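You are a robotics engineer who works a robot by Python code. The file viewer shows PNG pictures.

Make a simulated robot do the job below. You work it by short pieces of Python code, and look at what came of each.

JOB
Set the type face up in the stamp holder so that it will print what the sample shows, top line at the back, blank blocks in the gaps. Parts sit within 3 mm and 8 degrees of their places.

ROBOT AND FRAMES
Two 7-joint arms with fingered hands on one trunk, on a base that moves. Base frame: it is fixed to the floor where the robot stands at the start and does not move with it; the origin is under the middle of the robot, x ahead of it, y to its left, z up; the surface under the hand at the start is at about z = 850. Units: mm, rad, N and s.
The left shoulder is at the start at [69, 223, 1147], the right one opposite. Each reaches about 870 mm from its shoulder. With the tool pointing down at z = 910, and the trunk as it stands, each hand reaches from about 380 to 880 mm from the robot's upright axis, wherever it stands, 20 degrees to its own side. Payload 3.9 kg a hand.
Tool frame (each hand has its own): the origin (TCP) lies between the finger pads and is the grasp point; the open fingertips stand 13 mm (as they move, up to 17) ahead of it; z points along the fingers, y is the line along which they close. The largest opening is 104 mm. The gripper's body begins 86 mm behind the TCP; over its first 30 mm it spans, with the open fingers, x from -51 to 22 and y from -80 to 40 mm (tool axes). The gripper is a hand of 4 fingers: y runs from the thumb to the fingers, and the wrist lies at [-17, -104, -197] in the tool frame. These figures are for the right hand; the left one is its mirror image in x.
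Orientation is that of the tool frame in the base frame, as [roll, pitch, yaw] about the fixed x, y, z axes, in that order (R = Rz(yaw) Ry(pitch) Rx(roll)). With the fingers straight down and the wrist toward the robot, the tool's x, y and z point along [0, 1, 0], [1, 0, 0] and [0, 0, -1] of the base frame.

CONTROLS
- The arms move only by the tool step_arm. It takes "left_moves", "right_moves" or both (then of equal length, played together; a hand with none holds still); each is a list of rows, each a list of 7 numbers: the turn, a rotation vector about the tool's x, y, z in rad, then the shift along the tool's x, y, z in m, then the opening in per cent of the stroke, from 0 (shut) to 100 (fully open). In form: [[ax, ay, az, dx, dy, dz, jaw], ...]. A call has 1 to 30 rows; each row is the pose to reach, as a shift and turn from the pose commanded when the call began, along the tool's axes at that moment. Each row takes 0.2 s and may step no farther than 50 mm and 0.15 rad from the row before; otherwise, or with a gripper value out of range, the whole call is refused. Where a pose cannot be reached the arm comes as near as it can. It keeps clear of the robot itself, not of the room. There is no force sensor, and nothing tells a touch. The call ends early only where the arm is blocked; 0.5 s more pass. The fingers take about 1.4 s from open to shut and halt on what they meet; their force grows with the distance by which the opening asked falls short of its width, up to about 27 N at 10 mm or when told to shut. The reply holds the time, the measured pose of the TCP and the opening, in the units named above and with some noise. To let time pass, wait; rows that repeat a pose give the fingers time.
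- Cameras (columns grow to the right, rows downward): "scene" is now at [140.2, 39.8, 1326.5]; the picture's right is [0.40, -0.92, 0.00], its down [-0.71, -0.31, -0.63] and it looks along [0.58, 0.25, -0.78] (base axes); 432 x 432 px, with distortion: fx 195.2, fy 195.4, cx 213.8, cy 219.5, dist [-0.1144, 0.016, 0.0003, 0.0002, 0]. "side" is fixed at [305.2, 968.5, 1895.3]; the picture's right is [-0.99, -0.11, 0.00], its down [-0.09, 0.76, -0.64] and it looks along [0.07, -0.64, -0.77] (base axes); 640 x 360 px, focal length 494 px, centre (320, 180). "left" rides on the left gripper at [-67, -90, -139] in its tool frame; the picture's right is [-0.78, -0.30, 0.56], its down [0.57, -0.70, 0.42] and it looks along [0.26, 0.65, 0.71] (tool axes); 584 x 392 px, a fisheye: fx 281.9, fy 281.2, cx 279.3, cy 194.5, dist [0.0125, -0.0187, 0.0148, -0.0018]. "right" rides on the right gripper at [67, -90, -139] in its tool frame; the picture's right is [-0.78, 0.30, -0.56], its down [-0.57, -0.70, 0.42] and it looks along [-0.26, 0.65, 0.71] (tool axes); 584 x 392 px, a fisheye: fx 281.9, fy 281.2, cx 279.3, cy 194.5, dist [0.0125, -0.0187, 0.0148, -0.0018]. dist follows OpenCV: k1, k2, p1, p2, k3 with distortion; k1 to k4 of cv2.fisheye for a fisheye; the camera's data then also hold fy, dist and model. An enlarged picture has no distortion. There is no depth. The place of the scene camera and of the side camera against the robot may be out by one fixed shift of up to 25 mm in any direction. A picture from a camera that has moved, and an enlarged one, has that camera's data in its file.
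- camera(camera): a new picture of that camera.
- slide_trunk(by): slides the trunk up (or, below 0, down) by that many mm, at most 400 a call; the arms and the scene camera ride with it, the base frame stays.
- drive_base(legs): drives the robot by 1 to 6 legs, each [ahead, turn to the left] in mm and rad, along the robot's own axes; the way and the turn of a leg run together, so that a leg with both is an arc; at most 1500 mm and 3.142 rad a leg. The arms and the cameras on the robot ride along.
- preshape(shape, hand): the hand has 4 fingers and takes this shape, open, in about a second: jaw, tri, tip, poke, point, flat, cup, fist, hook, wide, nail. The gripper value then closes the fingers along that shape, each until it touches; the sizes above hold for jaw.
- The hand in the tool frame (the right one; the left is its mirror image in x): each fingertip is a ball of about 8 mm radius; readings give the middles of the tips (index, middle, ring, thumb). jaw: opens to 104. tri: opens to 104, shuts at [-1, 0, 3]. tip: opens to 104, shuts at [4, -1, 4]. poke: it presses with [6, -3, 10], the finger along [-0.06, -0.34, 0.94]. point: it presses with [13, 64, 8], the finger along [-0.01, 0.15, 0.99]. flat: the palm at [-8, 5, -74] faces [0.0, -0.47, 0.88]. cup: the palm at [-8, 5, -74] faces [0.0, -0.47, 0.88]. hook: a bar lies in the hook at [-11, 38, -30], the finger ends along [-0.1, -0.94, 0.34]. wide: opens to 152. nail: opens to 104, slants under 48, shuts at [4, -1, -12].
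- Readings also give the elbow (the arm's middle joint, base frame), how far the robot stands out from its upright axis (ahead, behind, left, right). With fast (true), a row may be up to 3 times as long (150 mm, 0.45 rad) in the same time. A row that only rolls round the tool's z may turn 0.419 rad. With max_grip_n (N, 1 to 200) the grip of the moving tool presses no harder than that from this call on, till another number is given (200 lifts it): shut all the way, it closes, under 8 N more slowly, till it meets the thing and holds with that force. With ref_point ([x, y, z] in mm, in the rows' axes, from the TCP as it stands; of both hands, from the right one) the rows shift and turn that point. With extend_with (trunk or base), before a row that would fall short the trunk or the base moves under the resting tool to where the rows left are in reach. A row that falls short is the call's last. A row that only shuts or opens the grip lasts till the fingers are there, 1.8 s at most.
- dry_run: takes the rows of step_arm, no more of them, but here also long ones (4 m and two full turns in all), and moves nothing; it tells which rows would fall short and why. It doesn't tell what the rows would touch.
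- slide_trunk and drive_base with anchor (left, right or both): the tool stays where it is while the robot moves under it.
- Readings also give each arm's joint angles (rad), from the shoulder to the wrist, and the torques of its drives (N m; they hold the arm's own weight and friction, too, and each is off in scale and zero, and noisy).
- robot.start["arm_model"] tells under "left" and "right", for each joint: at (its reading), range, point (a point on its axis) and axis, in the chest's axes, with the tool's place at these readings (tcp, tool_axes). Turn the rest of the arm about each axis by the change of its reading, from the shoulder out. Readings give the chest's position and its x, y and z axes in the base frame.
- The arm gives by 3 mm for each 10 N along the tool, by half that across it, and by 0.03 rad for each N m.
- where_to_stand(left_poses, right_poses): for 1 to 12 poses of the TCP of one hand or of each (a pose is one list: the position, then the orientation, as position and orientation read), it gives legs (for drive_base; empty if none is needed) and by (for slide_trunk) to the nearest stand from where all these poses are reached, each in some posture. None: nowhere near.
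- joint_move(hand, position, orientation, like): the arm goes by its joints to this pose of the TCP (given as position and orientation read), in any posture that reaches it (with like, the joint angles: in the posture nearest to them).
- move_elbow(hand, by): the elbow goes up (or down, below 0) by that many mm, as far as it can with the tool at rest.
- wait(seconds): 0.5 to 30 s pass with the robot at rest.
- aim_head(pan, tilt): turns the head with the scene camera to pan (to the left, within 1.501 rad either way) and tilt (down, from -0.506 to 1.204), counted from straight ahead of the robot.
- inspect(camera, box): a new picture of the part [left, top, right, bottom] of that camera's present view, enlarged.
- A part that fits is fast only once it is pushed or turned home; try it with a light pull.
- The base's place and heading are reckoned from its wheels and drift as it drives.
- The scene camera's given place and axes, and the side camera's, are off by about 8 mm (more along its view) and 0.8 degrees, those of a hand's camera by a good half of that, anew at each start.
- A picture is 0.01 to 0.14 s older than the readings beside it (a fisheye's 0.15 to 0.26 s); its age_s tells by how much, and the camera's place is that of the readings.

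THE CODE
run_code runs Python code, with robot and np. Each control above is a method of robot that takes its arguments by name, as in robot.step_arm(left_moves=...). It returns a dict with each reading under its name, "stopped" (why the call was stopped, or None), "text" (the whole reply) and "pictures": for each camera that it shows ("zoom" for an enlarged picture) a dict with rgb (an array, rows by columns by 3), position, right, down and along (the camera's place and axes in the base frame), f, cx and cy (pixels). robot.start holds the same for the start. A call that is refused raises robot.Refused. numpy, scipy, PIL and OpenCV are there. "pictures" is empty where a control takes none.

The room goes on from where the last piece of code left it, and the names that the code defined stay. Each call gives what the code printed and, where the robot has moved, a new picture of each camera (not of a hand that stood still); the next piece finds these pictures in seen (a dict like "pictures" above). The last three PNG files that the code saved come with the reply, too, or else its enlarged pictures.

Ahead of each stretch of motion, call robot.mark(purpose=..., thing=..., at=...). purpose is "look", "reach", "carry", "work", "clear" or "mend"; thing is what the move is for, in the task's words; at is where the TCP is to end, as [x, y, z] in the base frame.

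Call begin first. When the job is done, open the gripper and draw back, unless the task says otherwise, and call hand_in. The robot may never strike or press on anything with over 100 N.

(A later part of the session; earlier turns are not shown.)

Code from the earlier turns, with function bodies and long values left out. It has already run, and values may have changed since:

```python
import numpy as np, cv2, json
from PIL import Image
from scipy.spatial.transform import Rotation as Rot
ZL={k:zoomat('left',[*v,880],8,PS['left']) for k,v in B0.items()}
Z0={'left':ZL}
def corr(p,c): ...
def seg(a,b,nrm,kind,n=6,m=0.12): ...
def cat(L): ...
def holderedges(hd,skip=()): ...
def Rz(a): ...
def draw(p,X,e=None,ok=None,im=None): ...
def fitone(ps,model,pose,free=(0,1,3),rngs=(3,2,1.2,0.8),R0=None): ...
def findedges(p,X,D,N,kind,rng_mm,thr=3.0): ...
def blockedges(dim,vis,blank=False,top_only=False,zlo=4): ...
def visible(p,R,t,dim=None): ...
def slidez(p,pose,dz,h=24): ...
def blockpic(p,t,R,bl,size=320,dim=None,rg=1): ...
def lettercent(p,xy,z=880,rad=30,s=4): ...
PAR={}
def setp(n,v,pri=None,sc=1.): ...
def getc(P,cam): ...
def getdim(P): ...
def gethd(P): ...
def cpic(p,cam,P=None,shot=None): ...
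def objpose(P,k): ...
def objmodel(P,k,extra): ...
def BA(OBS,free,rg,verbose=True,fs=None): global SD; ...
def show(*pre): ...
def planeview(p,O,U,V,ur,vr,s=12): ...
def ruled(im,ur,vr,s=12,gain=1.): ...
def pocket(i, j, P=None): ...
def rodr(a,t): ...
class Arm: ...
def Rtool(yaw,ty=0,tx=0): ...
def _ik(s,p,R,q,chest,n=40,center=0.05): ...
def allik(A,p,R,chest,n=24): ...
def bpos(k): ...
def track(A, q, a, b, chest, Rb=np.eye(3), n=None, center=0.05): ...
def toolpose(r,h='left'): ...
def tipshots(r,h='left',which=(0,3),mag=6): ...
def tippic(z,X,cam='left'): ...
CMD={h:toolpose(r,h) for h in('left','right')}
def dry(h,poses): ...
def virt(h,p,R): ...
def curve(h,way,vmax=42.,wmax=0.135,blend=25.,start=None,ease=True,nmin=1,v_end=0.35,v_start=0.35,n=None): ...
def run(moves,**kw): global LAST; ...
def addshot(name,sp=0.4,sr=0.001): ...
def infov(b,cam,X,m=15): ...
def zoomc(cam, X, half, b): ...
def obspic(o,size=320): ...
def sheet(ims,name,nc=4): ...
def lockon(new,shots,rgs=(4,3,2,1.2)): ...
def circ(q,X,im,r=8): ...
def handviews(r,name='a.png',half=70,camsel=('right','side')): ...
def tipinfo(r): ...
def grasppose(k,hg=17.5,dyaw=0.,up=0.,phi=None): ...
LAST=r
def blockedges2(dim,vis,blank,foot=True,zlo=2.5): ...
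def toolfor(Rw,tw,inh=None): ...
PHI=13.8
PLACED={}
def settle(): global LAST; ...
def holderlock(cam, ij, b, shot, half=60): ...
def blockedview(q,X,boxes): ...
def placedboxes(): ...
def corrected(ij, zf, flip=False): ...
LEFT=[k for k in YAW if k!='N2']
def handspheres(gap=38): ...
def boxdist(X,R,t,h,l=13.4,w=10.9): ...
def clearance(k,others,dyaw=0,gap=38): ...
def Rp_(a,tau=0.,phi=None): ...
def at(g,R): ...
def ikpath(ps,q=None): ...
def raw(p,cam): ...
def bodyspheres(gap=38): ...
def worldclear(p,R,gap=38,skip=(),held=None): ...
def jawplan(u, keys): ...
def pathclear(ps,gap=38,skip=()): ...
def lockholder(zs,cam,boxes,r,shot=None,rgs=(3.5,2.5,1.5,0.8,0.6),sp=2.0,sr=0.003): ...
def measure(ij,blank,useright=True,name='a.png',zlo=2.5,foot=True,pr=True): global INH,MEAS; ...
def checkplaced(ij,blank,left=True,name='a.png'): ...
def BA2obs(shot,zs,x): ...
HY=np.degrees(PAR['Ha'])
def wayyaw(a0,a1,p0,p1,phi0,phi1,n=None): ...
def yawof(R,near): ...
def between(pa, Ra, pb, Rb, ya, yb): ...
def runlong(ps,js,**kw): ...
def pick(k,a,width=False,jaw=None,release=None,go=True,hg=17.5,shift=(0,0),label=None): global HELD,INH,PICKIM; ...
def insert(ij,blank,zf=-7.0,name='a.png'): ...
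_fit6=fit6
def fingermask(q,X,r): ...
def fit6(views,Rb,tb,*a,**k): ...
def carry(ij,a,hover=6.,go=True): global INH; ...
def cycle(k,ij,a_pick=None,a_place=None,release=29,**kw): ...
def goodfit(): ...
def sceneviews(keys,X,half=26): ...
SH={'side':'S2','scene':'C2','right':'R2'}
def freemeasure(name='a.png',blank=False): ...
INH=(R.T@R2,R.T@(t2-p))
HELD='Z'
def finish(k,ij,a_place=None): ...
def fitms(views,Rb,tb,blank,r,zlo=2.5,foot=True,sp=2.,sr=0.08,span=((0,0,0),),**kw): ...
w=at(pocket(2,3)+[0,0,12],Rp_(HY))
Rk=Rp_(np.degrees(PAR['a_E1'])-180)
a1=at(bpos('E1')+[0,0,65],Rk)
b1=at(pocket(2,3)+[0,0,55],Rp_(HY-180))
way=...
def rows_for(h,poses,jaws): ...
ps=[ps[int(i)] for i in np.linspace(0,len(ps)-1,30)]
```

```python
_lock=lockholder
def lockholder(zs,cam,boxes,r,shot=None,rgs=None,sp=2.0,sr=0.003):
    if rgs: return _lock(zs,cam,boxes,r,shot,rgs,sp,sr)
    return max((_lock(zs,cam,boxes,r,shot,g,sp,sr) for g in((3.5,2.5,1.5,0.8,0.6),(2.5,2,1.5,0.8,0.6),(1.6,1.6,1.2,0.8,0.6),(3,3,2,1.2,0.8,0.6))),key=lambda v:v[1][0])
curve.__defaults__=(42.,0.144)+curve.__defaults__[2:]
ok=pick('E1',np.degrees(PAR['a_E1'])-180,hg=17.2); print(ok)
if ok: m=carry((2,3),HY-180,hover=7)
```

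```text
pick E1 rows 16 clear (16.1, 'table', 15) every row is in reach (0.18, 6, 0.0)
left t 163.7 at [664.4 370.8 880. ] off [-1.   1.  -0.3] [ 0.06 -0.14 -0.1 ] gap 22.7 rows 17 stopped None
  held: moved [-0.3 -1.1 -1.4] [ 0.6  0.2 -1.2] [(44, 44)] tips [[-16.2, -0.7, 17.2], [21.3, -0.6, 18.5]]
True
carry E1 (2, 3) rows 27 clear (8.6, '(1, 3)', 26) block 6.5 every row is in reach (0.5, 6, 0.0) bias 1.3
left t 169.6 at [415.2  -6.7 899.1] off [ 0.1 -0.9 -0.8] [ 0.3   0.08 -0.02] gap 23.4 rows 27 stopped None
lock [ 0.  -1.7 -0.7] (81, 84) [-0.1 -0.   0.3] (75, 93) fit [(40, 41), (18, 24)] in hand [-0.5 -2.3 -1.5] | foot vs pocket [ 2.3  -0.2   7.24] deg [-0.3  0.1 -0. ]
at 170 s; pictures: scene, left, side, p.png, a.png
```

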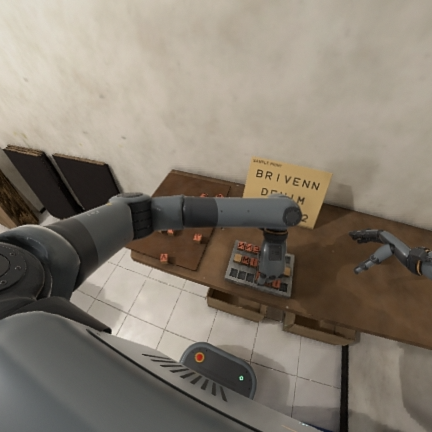

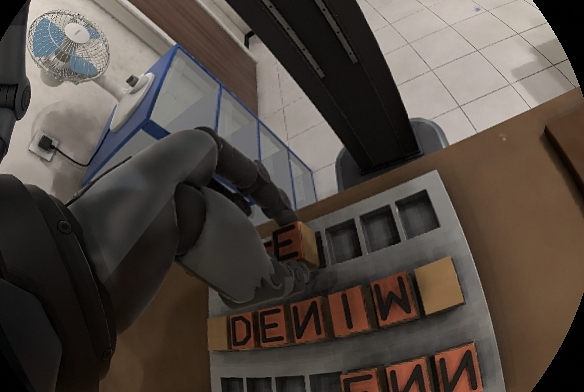

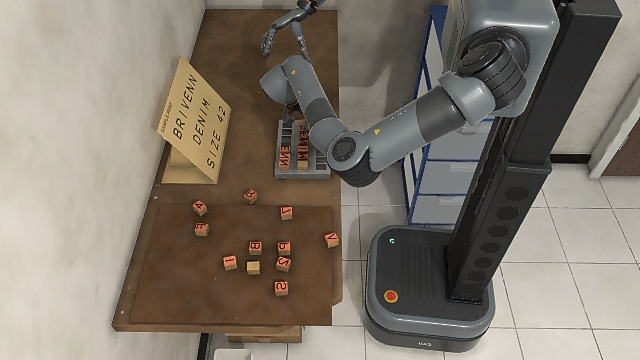

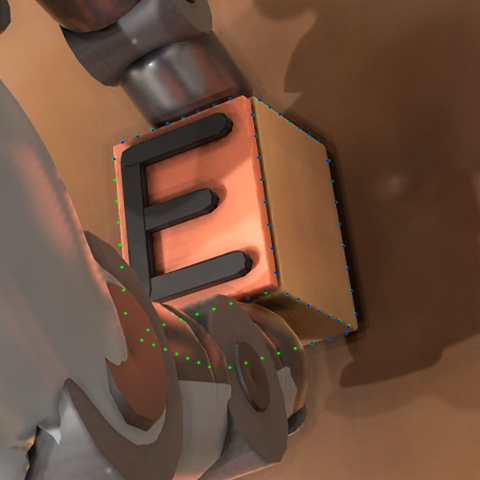

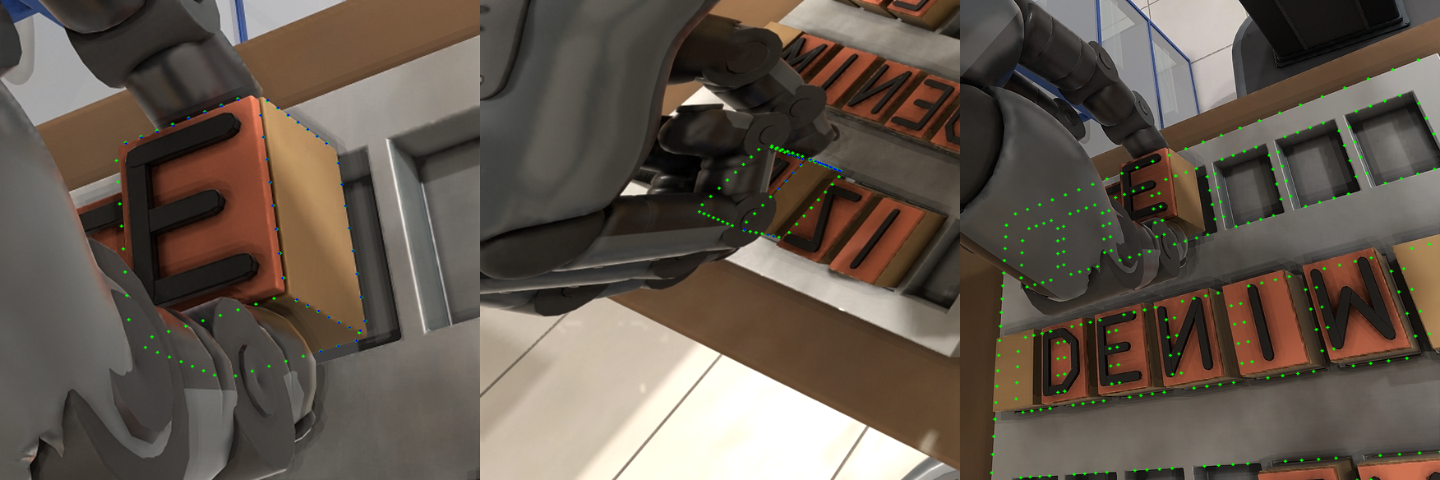

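```python
R2,t2,zh,zb,x=MEAS[:5]; RH,tH=objpose(PAR,'H'); vl=corr(cpic(zb,'left'),x)
print(INH[1])
Ra,ta,q_,ims=_fit6([vl],R2,t2,False,LAST,rgs=(1.2,0.7,0.6),sp=5); print('left only',((ta-pocket(2,3))@RH).round(2),q_)
bc=robot.camera(camera='scene')['pictures']['scene']; zc=zoomc('scene',t2+[0,0,10],30,bc)
xs,qs=_lock([zoomc('scene',pocket(2,4),90,bc)],'scene',placedboxes()+[(R2,t2,26)],LAST,'C2',(2,1.2,0.7),1.5,0.002); print(xs,qs)
Ra,ta,q_,ims=fit6([vl,corr(cpic(zc,'scene',shot='C2'),xs)],R2,t2,False,LAST); print('left+scene',((ta-pocket(2,3))@RH).round(2),np.degrees(Rot.from_matrix(RH.T@Ra).as_rotvec()),q_); sheet(ims,'a.png',2)
```

```text
[-5.428 -2.53  19.669]
left only [ 2.02 -0.58  6.26] [(40, 41)]
[ 0.217 -0.118  0.245  0.    -0.    -0.   ] (87, 100)
left+scene [ 2.36 -0.23  7.1 ] [-0.31  -0.369  0.04 ] [(40, 41), (29, 36)]
at 170 s; pictures: a.png
```

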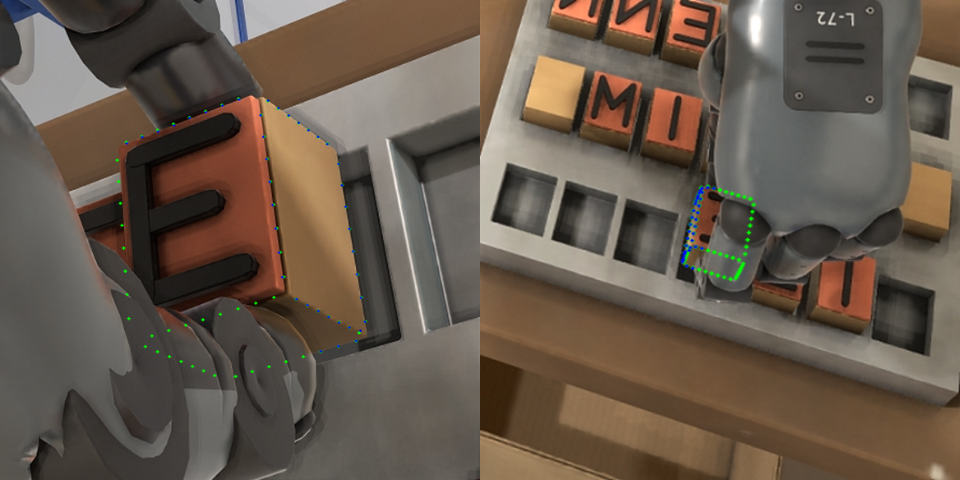

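```python
d,a=insert((2,3),False,zf=-6.5); print(LAST['left_joint angles'])
```

```text
left t 171.2 at [412.7  -5.8 884.9] off [-0.1  0.2 -1.2] [ 0.02  0.2  -0.05] gap 23.4 rows 4 stopped None
lock [1.1 0.3 2.2] (81, 81) [-0.   0.   0.2] (74, 93) fit [(28, 29), (8, 11)] in hand [2.4 0.2 0.4] | foot vs pocket [ 1.29  0.61 -4.75] deg [ 0.8 -2.4  0.3]
[0.846, 0.469, -1.107, 1.574, 1.606, -1.574, -1.639]
at 171 s; pictures: scene, left, side, a.png
```

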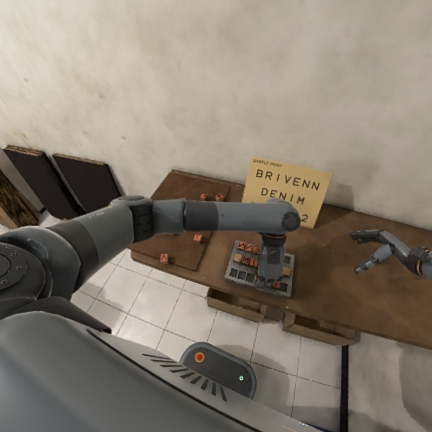

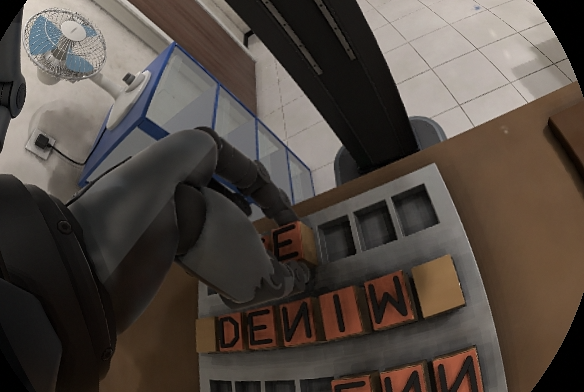

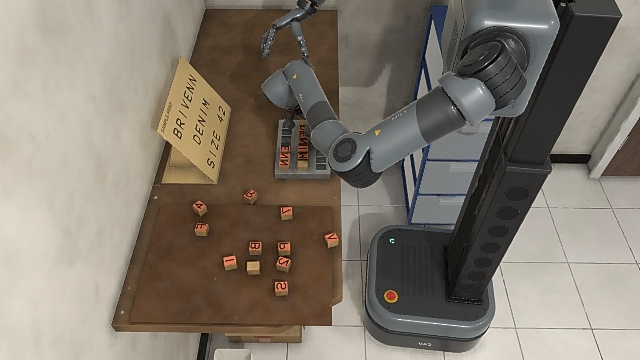

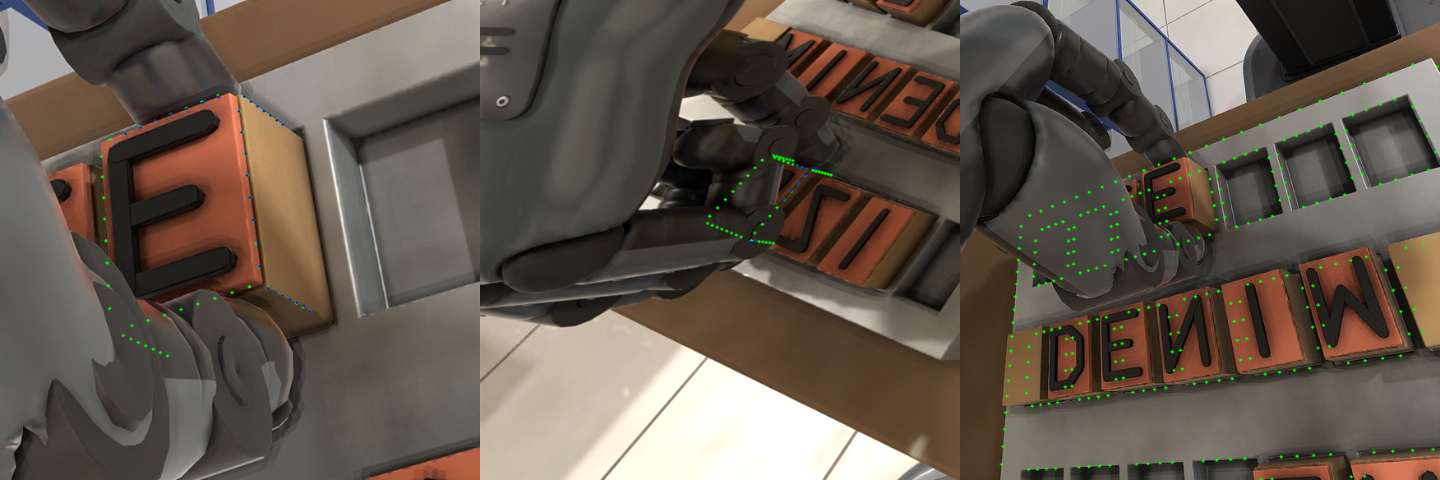

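```python
PLACED[(2,3)]='E1'
Rb,tb=objpose(PAR,'V'); ims=[]
for cam,p,sh in(('scene',zoomc('scene',tb,45,robot.camera(camera='scene')['pictures']['scene']),'C2'),('left',ZL['V'],'L0')):
    im=ruled(planeview(cpic(p,cam,shot=sh),tb,[0,-1,0],[1,0,0],(-35,35),(-25,25),10),(-35,35),(-25,25),10,1.8)
    c=(np.array([[13.4,10.9,0],[13.4,-10.9,0],[-13.4,-10.9,0],[-13.4,10.9,0]])@Rb.T); cv2.polylines(im,[np.stack([(35-c[:,1])*10,(25-c[:,0])*10],1).astype(np.int32)],True,(0,255,255),1); cv2.circle(im,(350,250),3,(0,255,255),-1); ims.append(im)
Image.fromarray(np.hstack(ims)).save('a.png')
pick('V',np.degrees(PAR['a_V'])-360,go=False,release=28)
```

```text
pick V rows 12 clear (16.4, 'table', 11) every row is in reach (0.45, 6, 0.0)
at 171 s; pictures: scene, side, a.png
```

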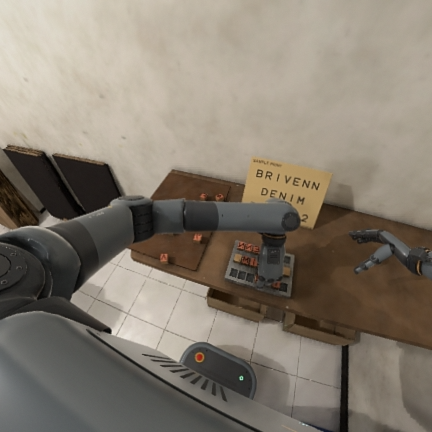

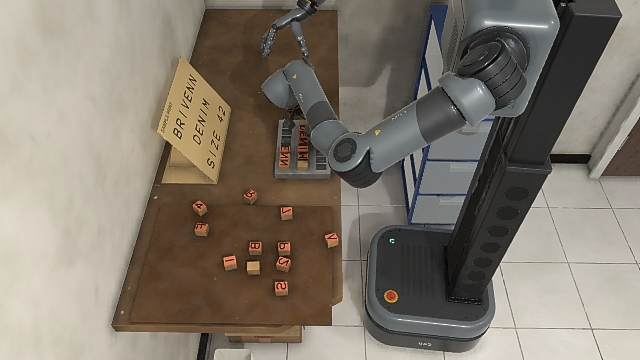

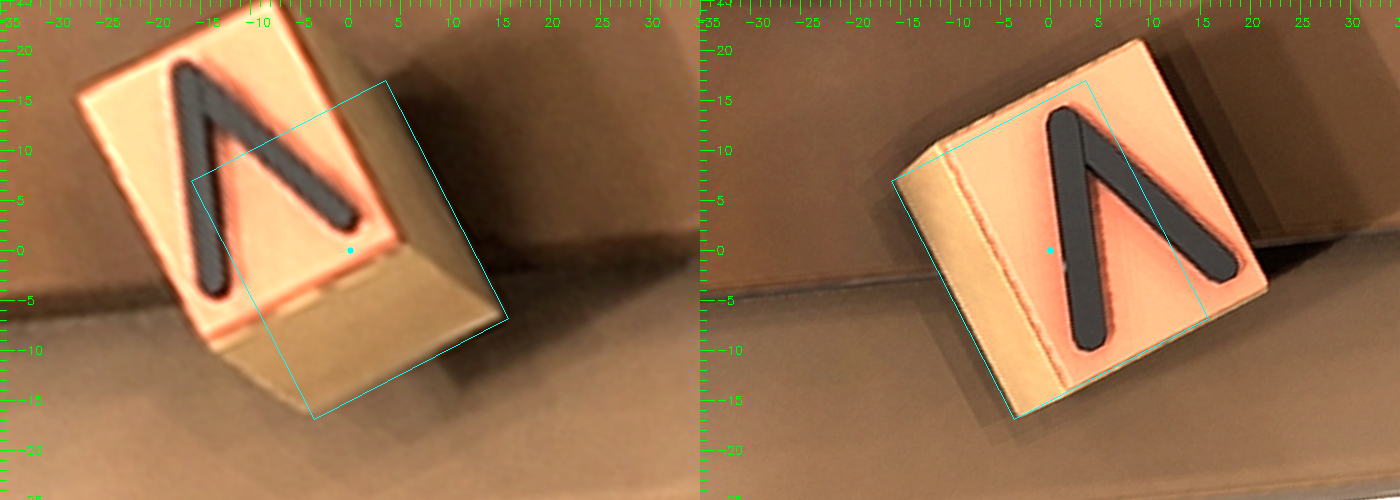

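```python
ok=pick('V',np.degrees(PAR['a_V'])-360,release=28,jaw=39,shift=(-2.5,0),hg=17.2); print(ok)
if HELD=='V': checkplaced((2,3),False,left=False,name='b.png')
```

```text
pick V rows 12 clear (16.1, 'table', 11) every row is in reach (0.45, 6, 0.0)
left t 172.3 at [412.8  -5.9 885.3] off [ 0.   0.1 -0.8] [0.02 0.2  0.01] gap 27.9 rows 1 stopped None
left t 176.6 at [360.3 308.1 878.7] off [ 0.8  1.5 -1.6] [ 0.07  0.01 -0.05] gap 21.3 rows 13 stopped None
  held: moved [-3.8 -0.7  0.1] [-0.1 -0.7 -2.5] [(42, 43)] tips [[17.3, 0.4, 14.8], [-21.0, -1.1, 15.8]]
True
placed (2, 3) [-0.55  0.31 -0.35] [-1.1  0.4  0.3] [(35, 39)]
at 177 s; pictures: scene, left, side, p.png, b.png
```

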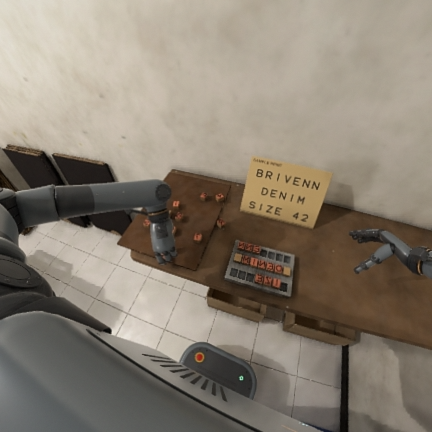

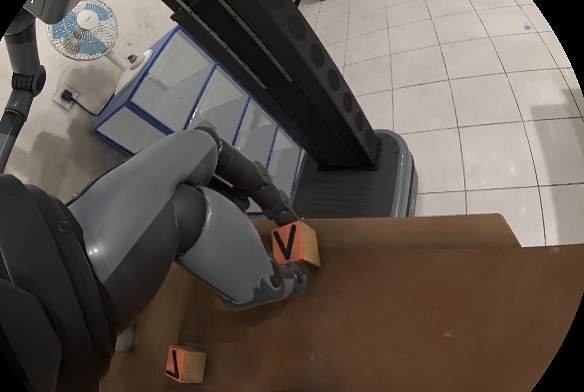

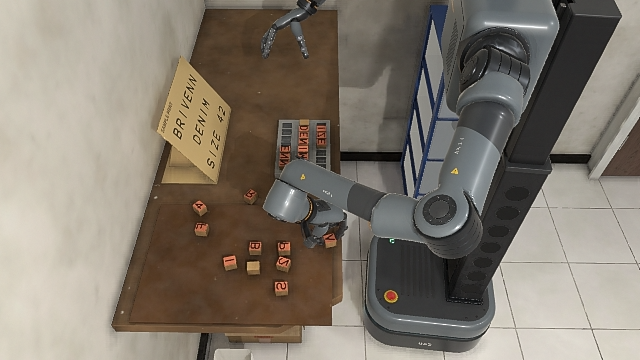

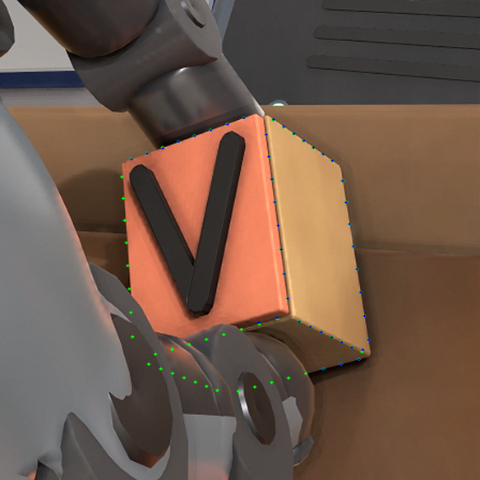

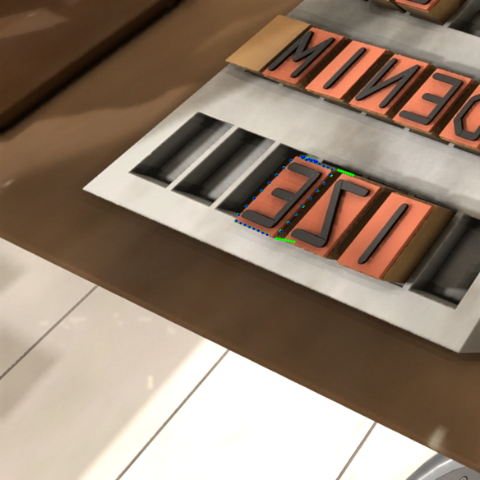

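```python
def finish(k,ij,a_place=None):
    blank=k[0]=='b'
    m=carry(ij,HY if a_place is None else a_place,hover=6.5)
    if m is None: return False
    d,a=m; h=MEAS[7]
    if LAST['left_finger_gap']<12 or not goodfit() or MEAS[5][1][0]<22 or np.abs(a).max()>6 or np.hypot(d[0],d[1])>5.5 or d[2]<2.5: print('LOOK FIRST'); return False
    zf=-float(np.clip(INH[1][2]-13.5,5.,7.)); print('zf',zf)
    d,a=insert(ij,blank,zf=zf,name=None)
    Image.fromarray(np.vstack([h,MEAS[7]])).save('a.png')
    if goodfit() and d[2]<-3 and np.abs(a).max()<4 and np.abs(d[:2]).max()<1.6:
        PLACED[ij]=k; print('IN',k,ij); return True
    print('NOT SURE IN'); return False
def cycle(k,ij,a_pick=None,a_place=None,release=28.5,**kw):
    prev=list(PLACED)[-1]; kw.setdefault('hg',17.3)
    ok=pick(k,np.degrees(PAR['a_'+k]) if a_pick is None else a_pick,release=release,**kw)
    if HELD!=k: return False
    checkplaced(prev,PLACED[prev][0]=='b',left=False,name='b.png')
    if not ok: print('GRIP?'); return False
    return finish(k,ij,a_place)
finish('V',(0,3))
```

```text
carry V (0, 3) rows 24 clear (8.6, '(1, 3)', 23) block 6.5 every row is in reach (0.23, 4, 0.0) bias -1.3
left t 181.9 at [512.7  10.5 898.7] off [ 0.4 -0.5  0.7] [ 0.06 -0.08 -0.25] gap 18.7 rows 24 stopped None
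lock [-0.5  0.7 -0.9] (73, 79) [ 0.2 -0.1  0.1] (80, 94) fit [(37, 41), (38, 48)] in hand [-0.8 -2.7  0.7] | foot vs pocket [-2.41 -2.2   5.69] deg [-0.3  2.1  1.8]
zf -7.0
left t 183.5 at [514.3  13.3 885.6] off [0.4 0.1 0.2] [-0.04 -0.    0.14] gap 18.7 rows 4 stopped None
lock [-0.7 -0.1  3.8] (64, 77) [ 0.3 -0.   0.2] (73, 90) fit [(29, 29), (32, 38)] in hand [-0.2  1.   1.1] | foot vs pocket [ 0.81 -0.45 -3.9 ] deg [ 0.1 -0.5  0.5]
IN V (0, 3)
at 183 s; pictures: scene, left, side, a.png
```

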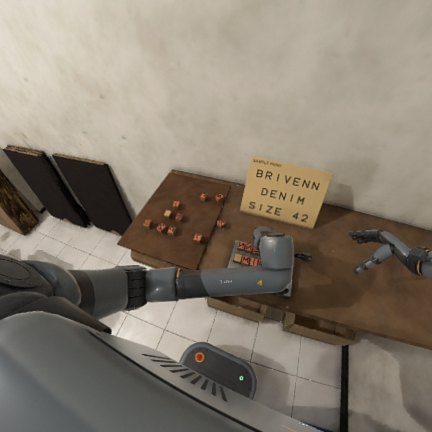

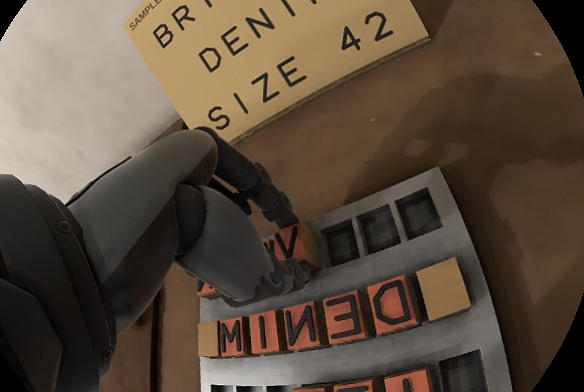

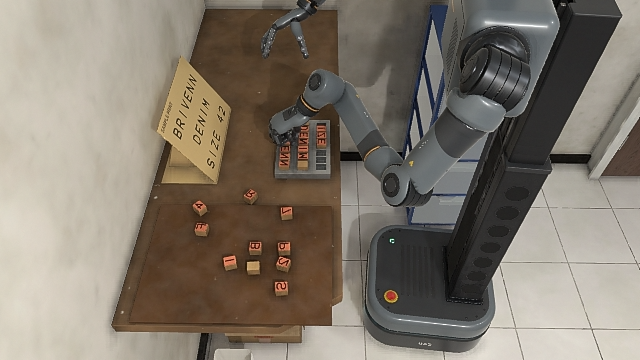

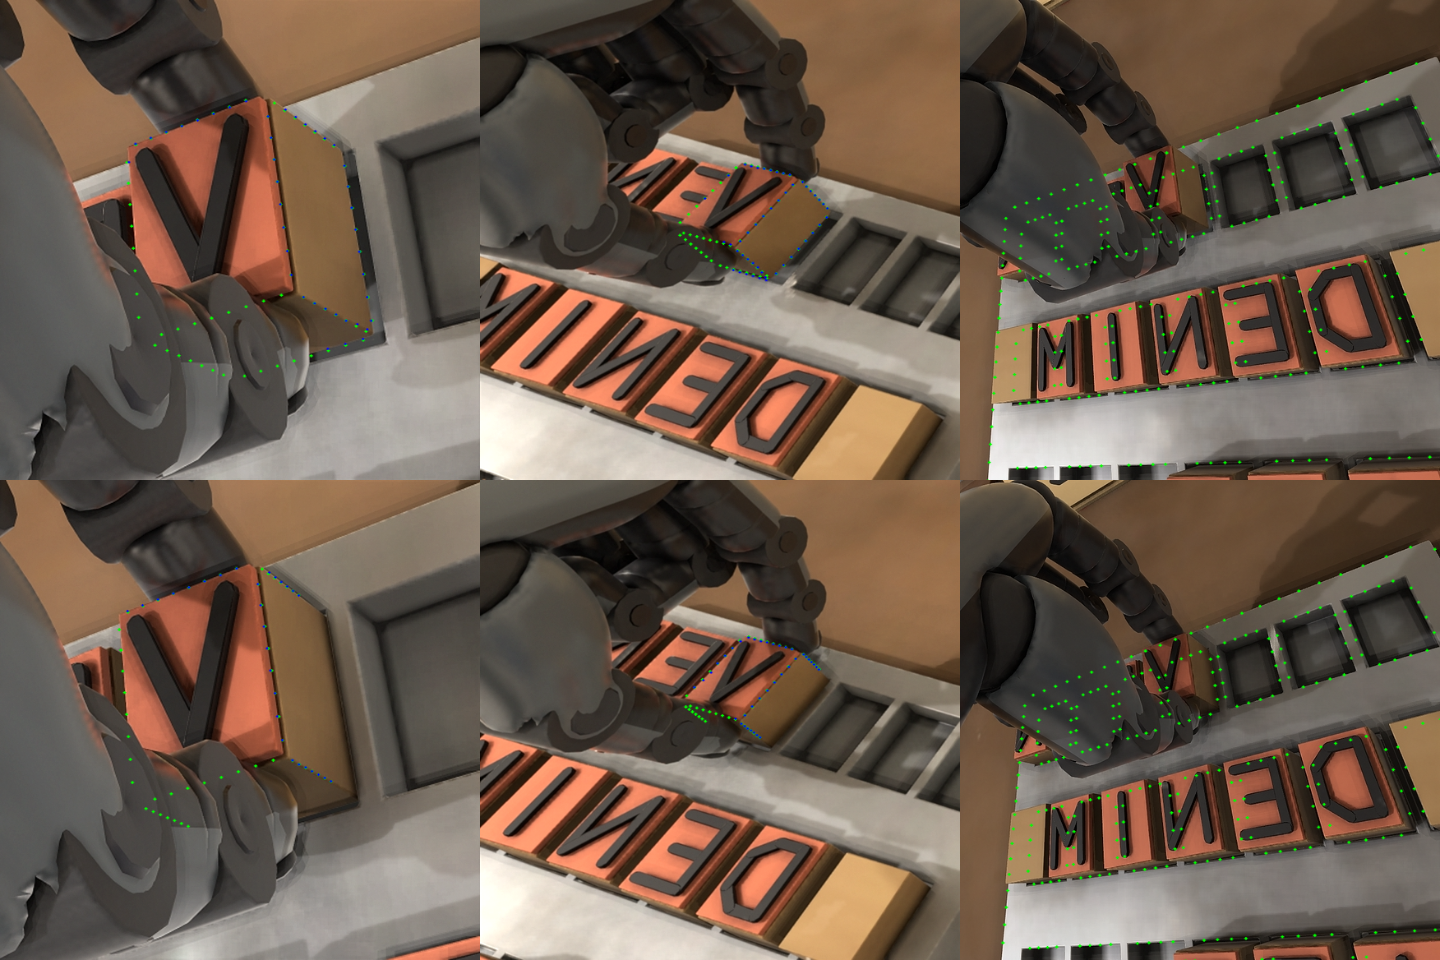

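```python
print(clearance('I1',LEFT)); cycle('I1',(0,2),jaw=35)
```

```text
(8.3, 'b2')
pick I1 rows 14 clear (7.4, 'b2', 13) every row is in reach (0.36, 6, 0.0)
left t 184.8 at [514.1  13.  885.9] off [ 0.2 -0.2  0.5] [-0.11  0.03  0.09] gap 28.1 rows 1 stopped None
left t 189.2 at [580.9 401.7 879.2] off [ 0.7  0.4 -1.2] [-0.08 -0.09  0.07] gap 23.1 rows 15 stopped None
  held: moved [ 1.5  0.  -0.9] [-0.7 -0.  -1.3] [(43, 45)] tips [[18.4, 0.8, 16.2], [-21.9, -0.6, 18.8]]
placed (0, 3) [ 0.64  0.54 -0.68] [-0.1  0.3 -0.1] [(52, 53)]
carry I1 (0, 2) rows 15 clear (8.3, '(1, 2)', 14) block 6.5 every row is in reach (0.31, 6, 0.0) bias -1.3
left t 192.6 at [514.7 -15.7 897.4] off [ 0.1  0.2 -1.4] [ 0.04  0.11 -0.09] gap 22.1 rows 15 stopped None
lock [-0.1 -0.4 -0. ] (61, 72) [0.3 0.  0.1] (69, 77) fit [(41, 42), (38, 48)] in hand [ 2.  -0.2 -0.4] | foot vs pocket [-0.67  0.57  5.76] deg [-0.2 -0.3  1.1]
zf -6.706465632791584
left t 194.0 at [514.9 -14.4 885.3] off [-0.6  2.1 -1. ] [0.19 0.14 0.19] gap 22.1 rows 3 stopped None
lock [-0.8  1.4  3.5] (65, 74) [ 0.2 -0.   0.2] (61, 74) fit [(20, 31), (39, 40)] in hand [-4.3  0.1  1.3] | foot vs pocket [ 0.13 -0.44 -4.58] deg [-1.2  0.1  0.2]
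IN I1 (0, 2)
at 194 s; pictures: scene, left, side, p.png, b.png, a.png
```

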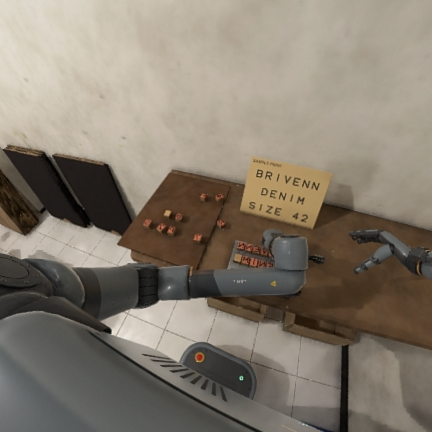

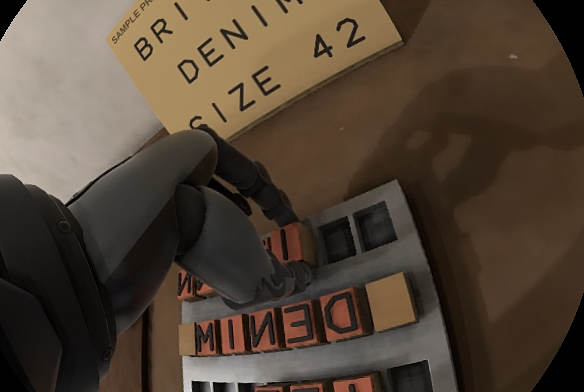

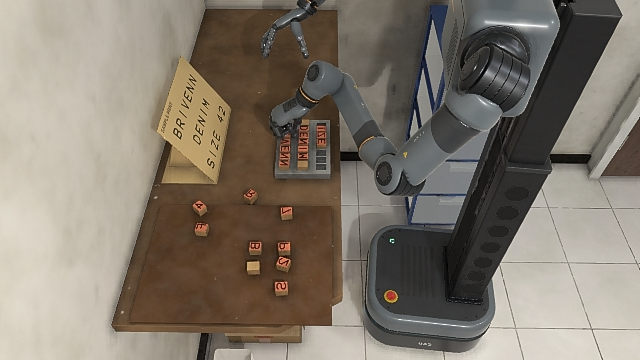

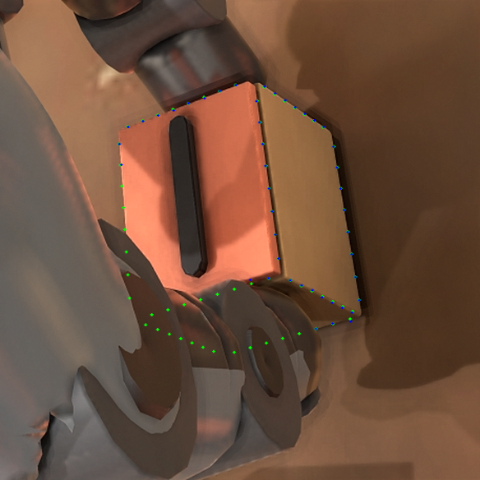

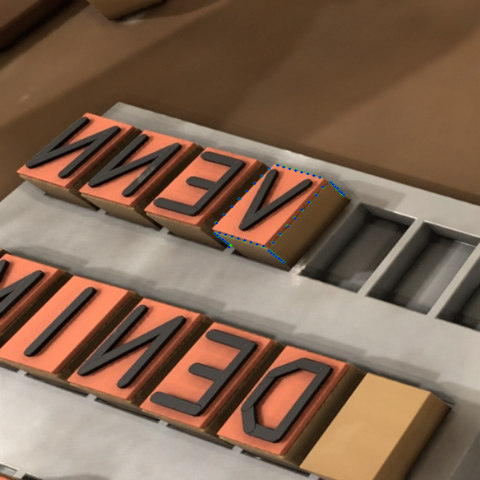

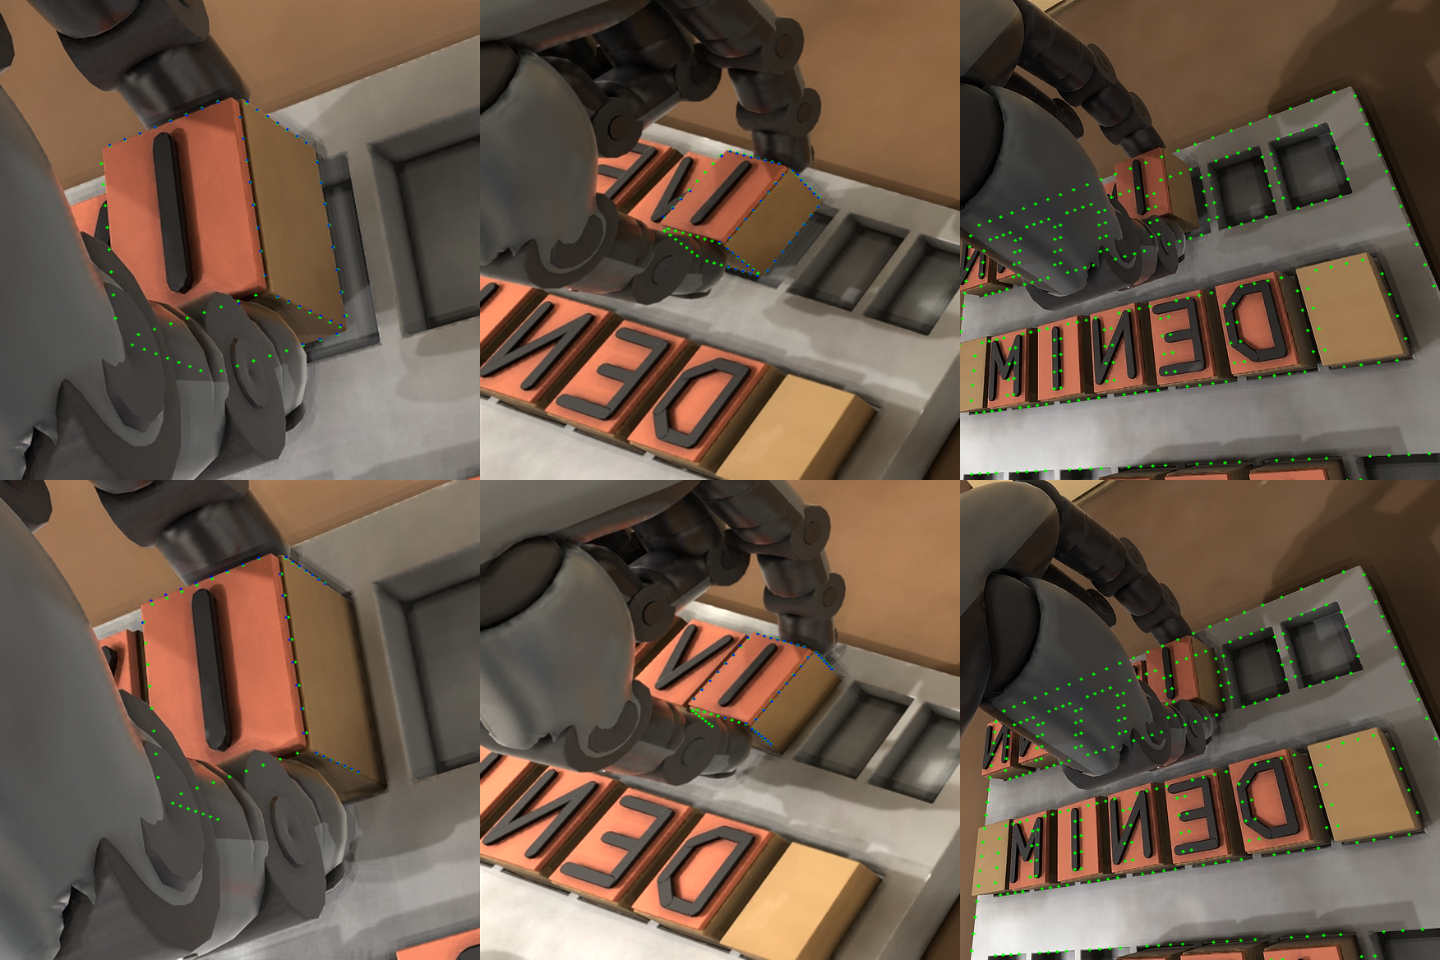

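```python
Rb,tb=objpose(PAR,'R'); ims=[]; O=np.array([tb[0]+5,tb[1]+10,PAR['zboard']])
S=handspheres(36); p,R=at(tb+[0,0,18]+Rb@[-2,-1,0],Rp_(np.degrees(PAR['a_R']))); X=S[:,:3]@R.T+p; print(X[:4].round(1),PAR['zboard'])
for cam,pp_,sh in(('scene',zoomc('scene',tb,50,robot.camera(camera='scene')['pictures']['scene']),'C2'),('right',Z0['right']['R'],'R0')):
    im=ruled(planeview(cpic(pp_,cam,shot=sh),O,[0,-1,0],[1,0,0],(-35,35),(-30,30),10),(-35,35),(-30,30),10,2.)
    c=(np.array([[13.4,10.9,0],[13.4,-10.9,0],[-13.4,-10.9,0],[-13.4,10.9,0]])@Rb.T)+tb-O; cv2.polylines(im,[np.stack([(35-c[:,1])*10,(30-c[:,0])*10],1).astype(np.int32)],True,(0,255,255),1)
    for c,rad in zip(X[:2]-O,S[:2,3]): cv2.circle(im,(int((35-c[1])*10),int((30-c[0])*10)),int(rad*10),(0,255,0),1); cv2.circle(im,(int((35-c[1])*10),int((30-c[0])*10)),3,(0,255,0),-1)
    ims.append(im)
Image.fromarray(np.hstack(ims)).save('a.png')
```

```text
[[587.5 214.9 867.8]
 [588.3 217.8 865.3]
 [588.7 219.2 873.8]
 [589.9 223.6 879.8]] 860.0928472857914
at 194 s; pictures: a.png
```

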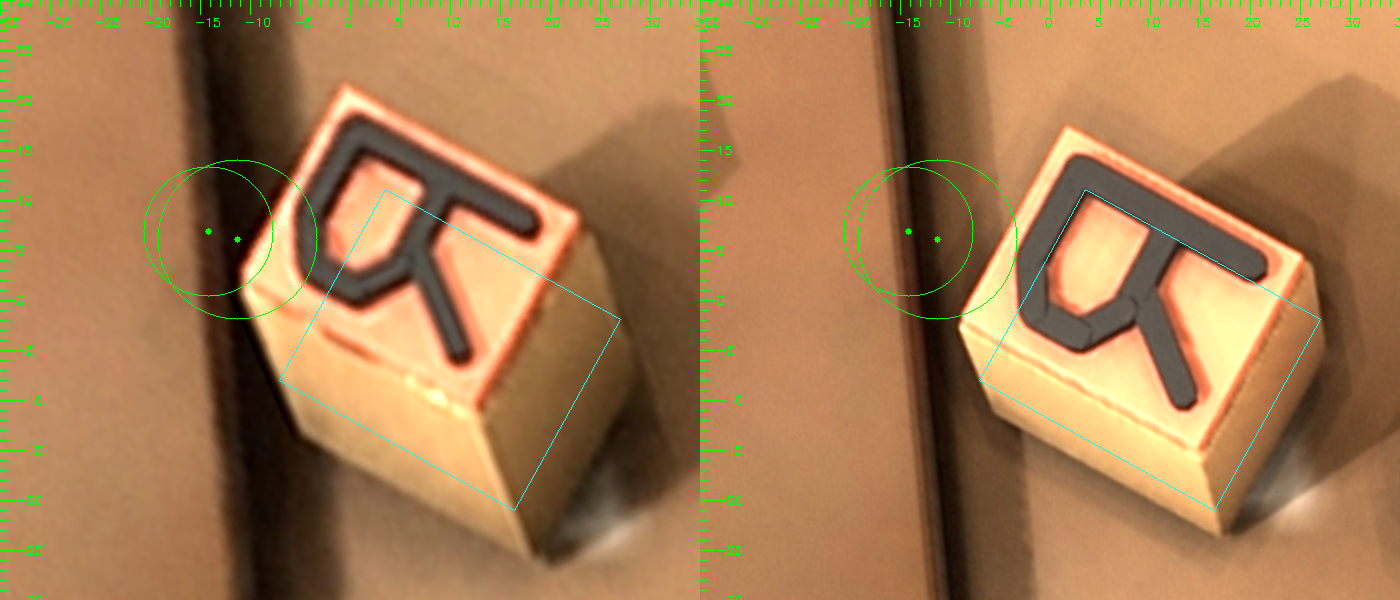

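```python
cycle('R',(0,1),jaw=34,hg=18.7,shift=(-2.2,-1.3))
```

```text
pick R rows 12 clear (8.5, 'table', 11) every row is in reach (0.11, 6, 0.0)
left t 195.5 at [515.  -14.4 885.6] off [-0.5  2.1 -0.7] [0.18 0.   0.02] gap 27.8 rows 1 stopped None
left t 199.6 at [572.9 193.7 872. ] off [ 0.4  1.  -0.7] [ 0.   -0.12  0.04] gap 23.5 rows 13 stopped None
  held: moved [-2.8  1.1 -0.6] [-0.4  1.1 -3.6] [(38, 39)] tips [[19.1, -1.4, 18.4], [-20.0, -3.8, 18.9]]
placed (0, 2) [ 0.9   1.66 -2.02] [0.1 0.4 0.5] [(51, 53)]
carry R (0, 1) rows 11 clear (9.3, '(1, 1)', 10) block 6.5 every row is in reach (0.1, 6, 0.0) bias -1.3
left t 202.3 at [518.7 -42.5 899.1] off [ 0.5  1.2 -0.4] [ 0.09 -0.21  0.02] gap 23.6 rows 11 stopped None
lock [-0.1 -0.3  0.2] (57, 57) [0.  0.  0.2] (47, 59) fit [(37, 41), (41, 49)] in hand [0.8 0.4 1.1] | foot vs pocket [0.54 0.37 5.01] deg [-0.6 -0.7  1.9]
zf -7.0
left t 203.8 at [518.4 -43.6 885.3] off [ 0.3  0.7 -2.3] [ 0.21 -0.18  0.19] gap 23.6 rows 3 stopped None
lock [1.2 0.6 1.8] (45, 51) [ 0.1  0.  -0. ] (39, 49) fit [(28, 30), (37, 41)] in hand [-0.2 -1.6 -0.7] | foot vs pocket [-0.17 -0.32 -6.39] deg [-0.1  0.6  0.4]
NOT SURE IN
at 204 s; pictures: scene, left, side, p.png, b.png, a.png
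```

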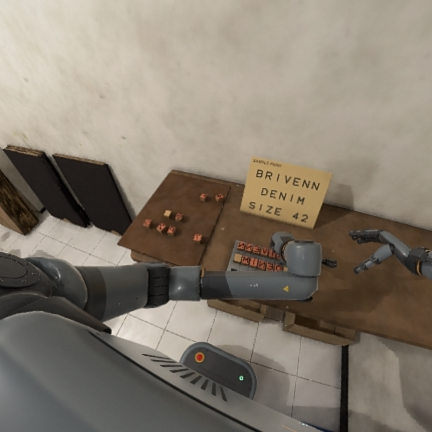

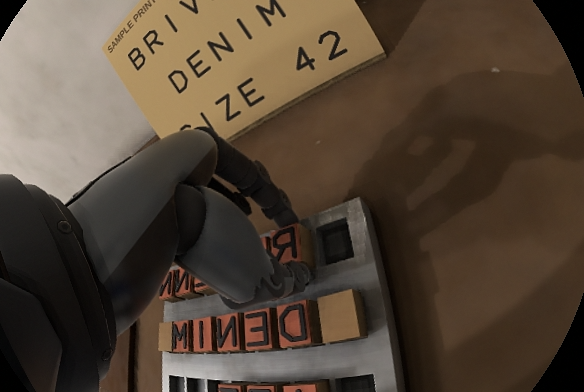

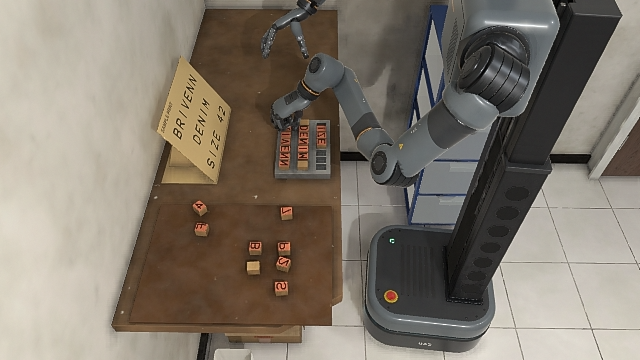

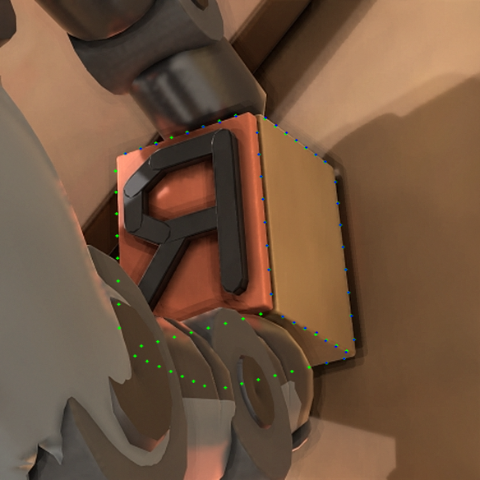

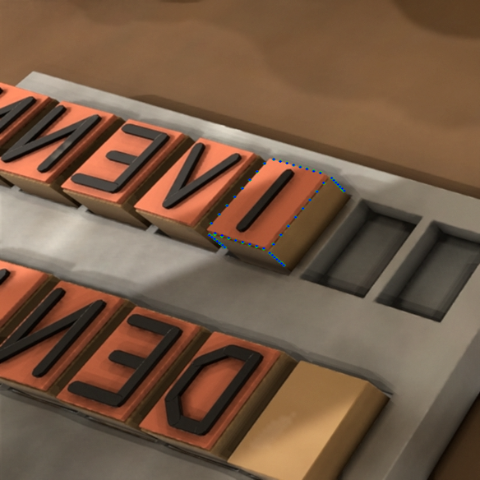

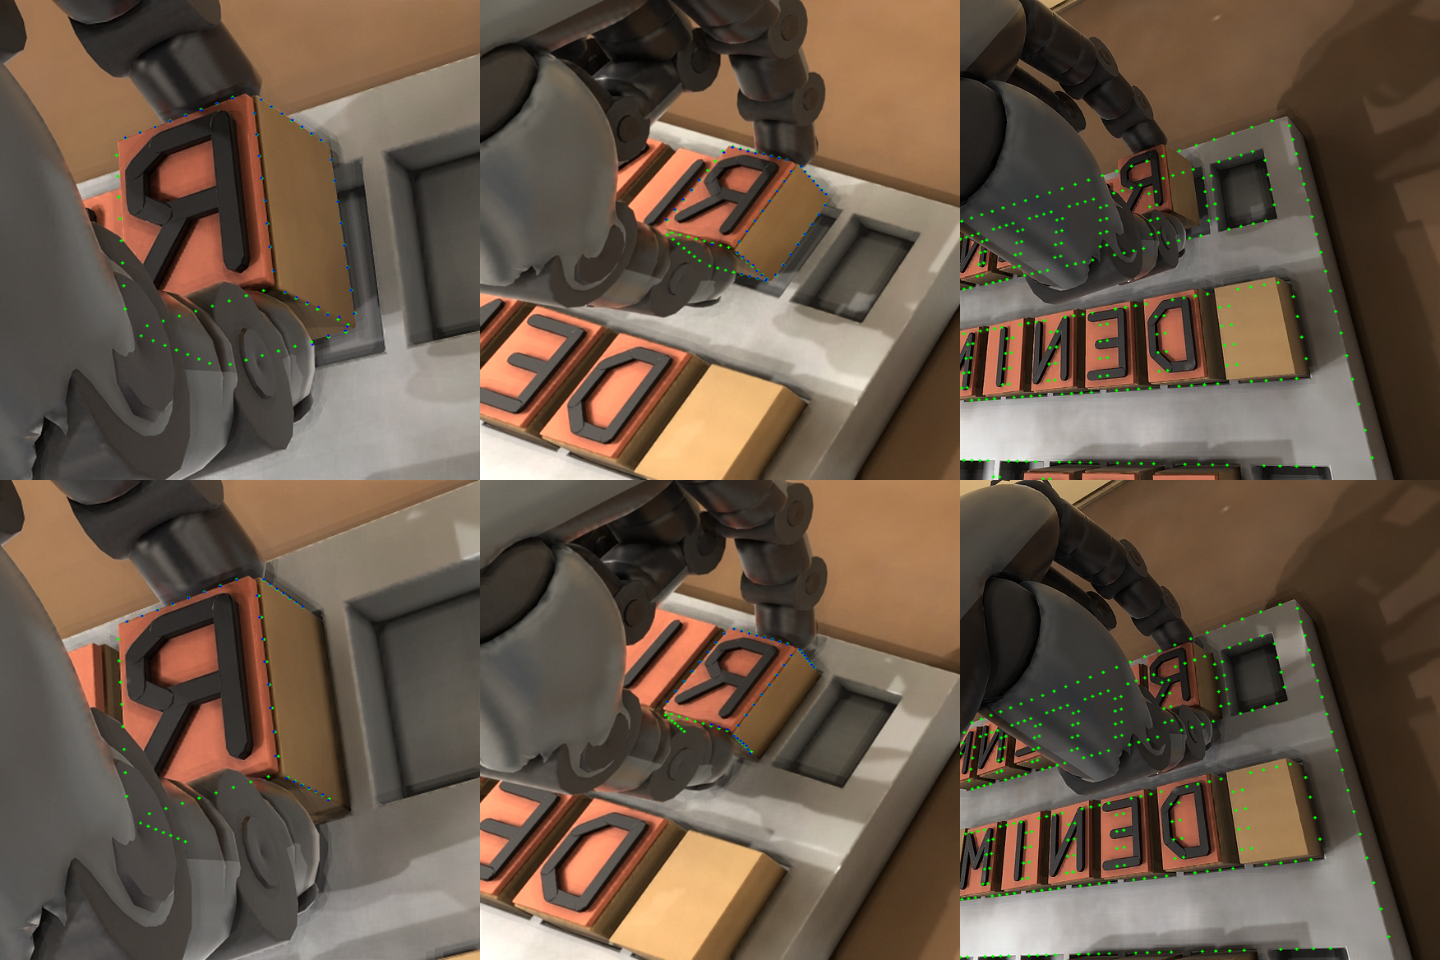

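```python
PLACED[(0,1)]='R'
def goodfit(): return sum(a for a,b in MEAS[5])>=36 and MEAS[5][0][0]>=17 and MEAS[6][0]>=28
bs=robot.camera(camera='side')['pictures']['side']; bc=robot.camera(camera='scene')['pictures']['scene']
for k in LEFT:
    R,t=objpose(PAR,k); vs=[cpic(zoomc(c,t+[0,0,12],26,b),c,shot=SH[c]) for c,b in(('side',bs),('scene',bc))]
    R2,t2,q_,ims=_fit6(vs,R,t,k[0]=='b',None,rgs=(2,1.2,0.7),sr=0.02)
    print(k,(t2-t).round(1),round(float(np.degrees(Rot.from_matrix(R2@R.T).as_rotvec()[2])),1),q_)
    if k=='B': dB=t2-t
if np.linalg.norm(dB)<1.5: cycle('B',(0,0))
```

```text
F [-0.1  0.2  0. ] 0.4 [(47, 69), (55, 63)]
4 [ 0.  -0.  -0.4] -0.2 [(56, 69), (60, 69)]
b2 [-0.   0.1 -0. ] 0.1 [(57, 68), (62, 65)]
B [ 0.  -0.1 -0.4] 0.3 [(44, 68), (51, 69)]
S [ 0.2 -0.1 -0.5] -0.1 [(49, 69), (57, 66)]
2 [ 0.   0.  -0.2] 0.0 [(46, 69), (57, 69)]
P [ 0.1  0.1 -0.2] 0.1 [(41, 69), (54, 69)]
7 [-0.2  0.2 -0. ] 0.1 [(53, 69), (48, 67)]
pick B rows 14 clear (11.1, 'P', 13) every row is in reach (0.31, 6, 0.0)
left t 205.1 at [518.9 -43.7 885.6] off [ 0.8  0.6 -2. ] [ 0.21 -0.18  0.19] gap 29.3 rows 1 stopped None
left t 209.4 at [530.3 356.3 881.1] off [-0.2 -0.3  0.7] [0.1  0.07 0.04] gap 23.6 rows 15 stopped None
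  held: moved [ 0.9  0.5 -2.6] [-0.7  0.3 -0.4] [(45, 45)] tips [[16.9, -0.4, 19.6], [-22.8, -1.7, 20.5]]
placed (0, 1) [ 0.09  0.52 -1.01] [0.2 0.2 0.7] [(51, 53)]
carry B (0, 0) rows 15 clear (8.8, '(1, 0)', 14) block 6.5 every row is in reach (0.31, 6, 0.0) bias -1.3
left t 213.0 at [520.2 -69.  899. ] off [ 0.1  1.  -1.5] [ 0.02 -0.17 -0.28] gap 23.1 rows 15 stopped None
lock [0.4 2.1 0.7] (30, 30) [-0.5 -0.2 -0. ] (31, 39) fit [(40, 41), (40, 47)] in hand [-0.8 -1.  -1.6] | foot vs pocket [0.15 0.94 6.79] deg [-0.1 -0.3 -1. ]
zf -7.0
left t 214.5 at [520.3 -70.  885.4] off [ 0.1  1.  -1.4] [ 0.03  0.06 -0.08] gap 23.1 rows 3 stopped None
lock [-0.5 -0.   1.2] (30, 30) [-0.5 -0.2 -0. ] (23, 32) fit [(30, 30), (37, 38)] in hand [1.9 1.2 0.3] | foot vs pocket [-0.58 -0.08 -6.19] deg [-0.4  0.5  0.2]
IN B (0, 0)
at 214 s; pictures: scene, left, side, p.png, b.png, a.png
```

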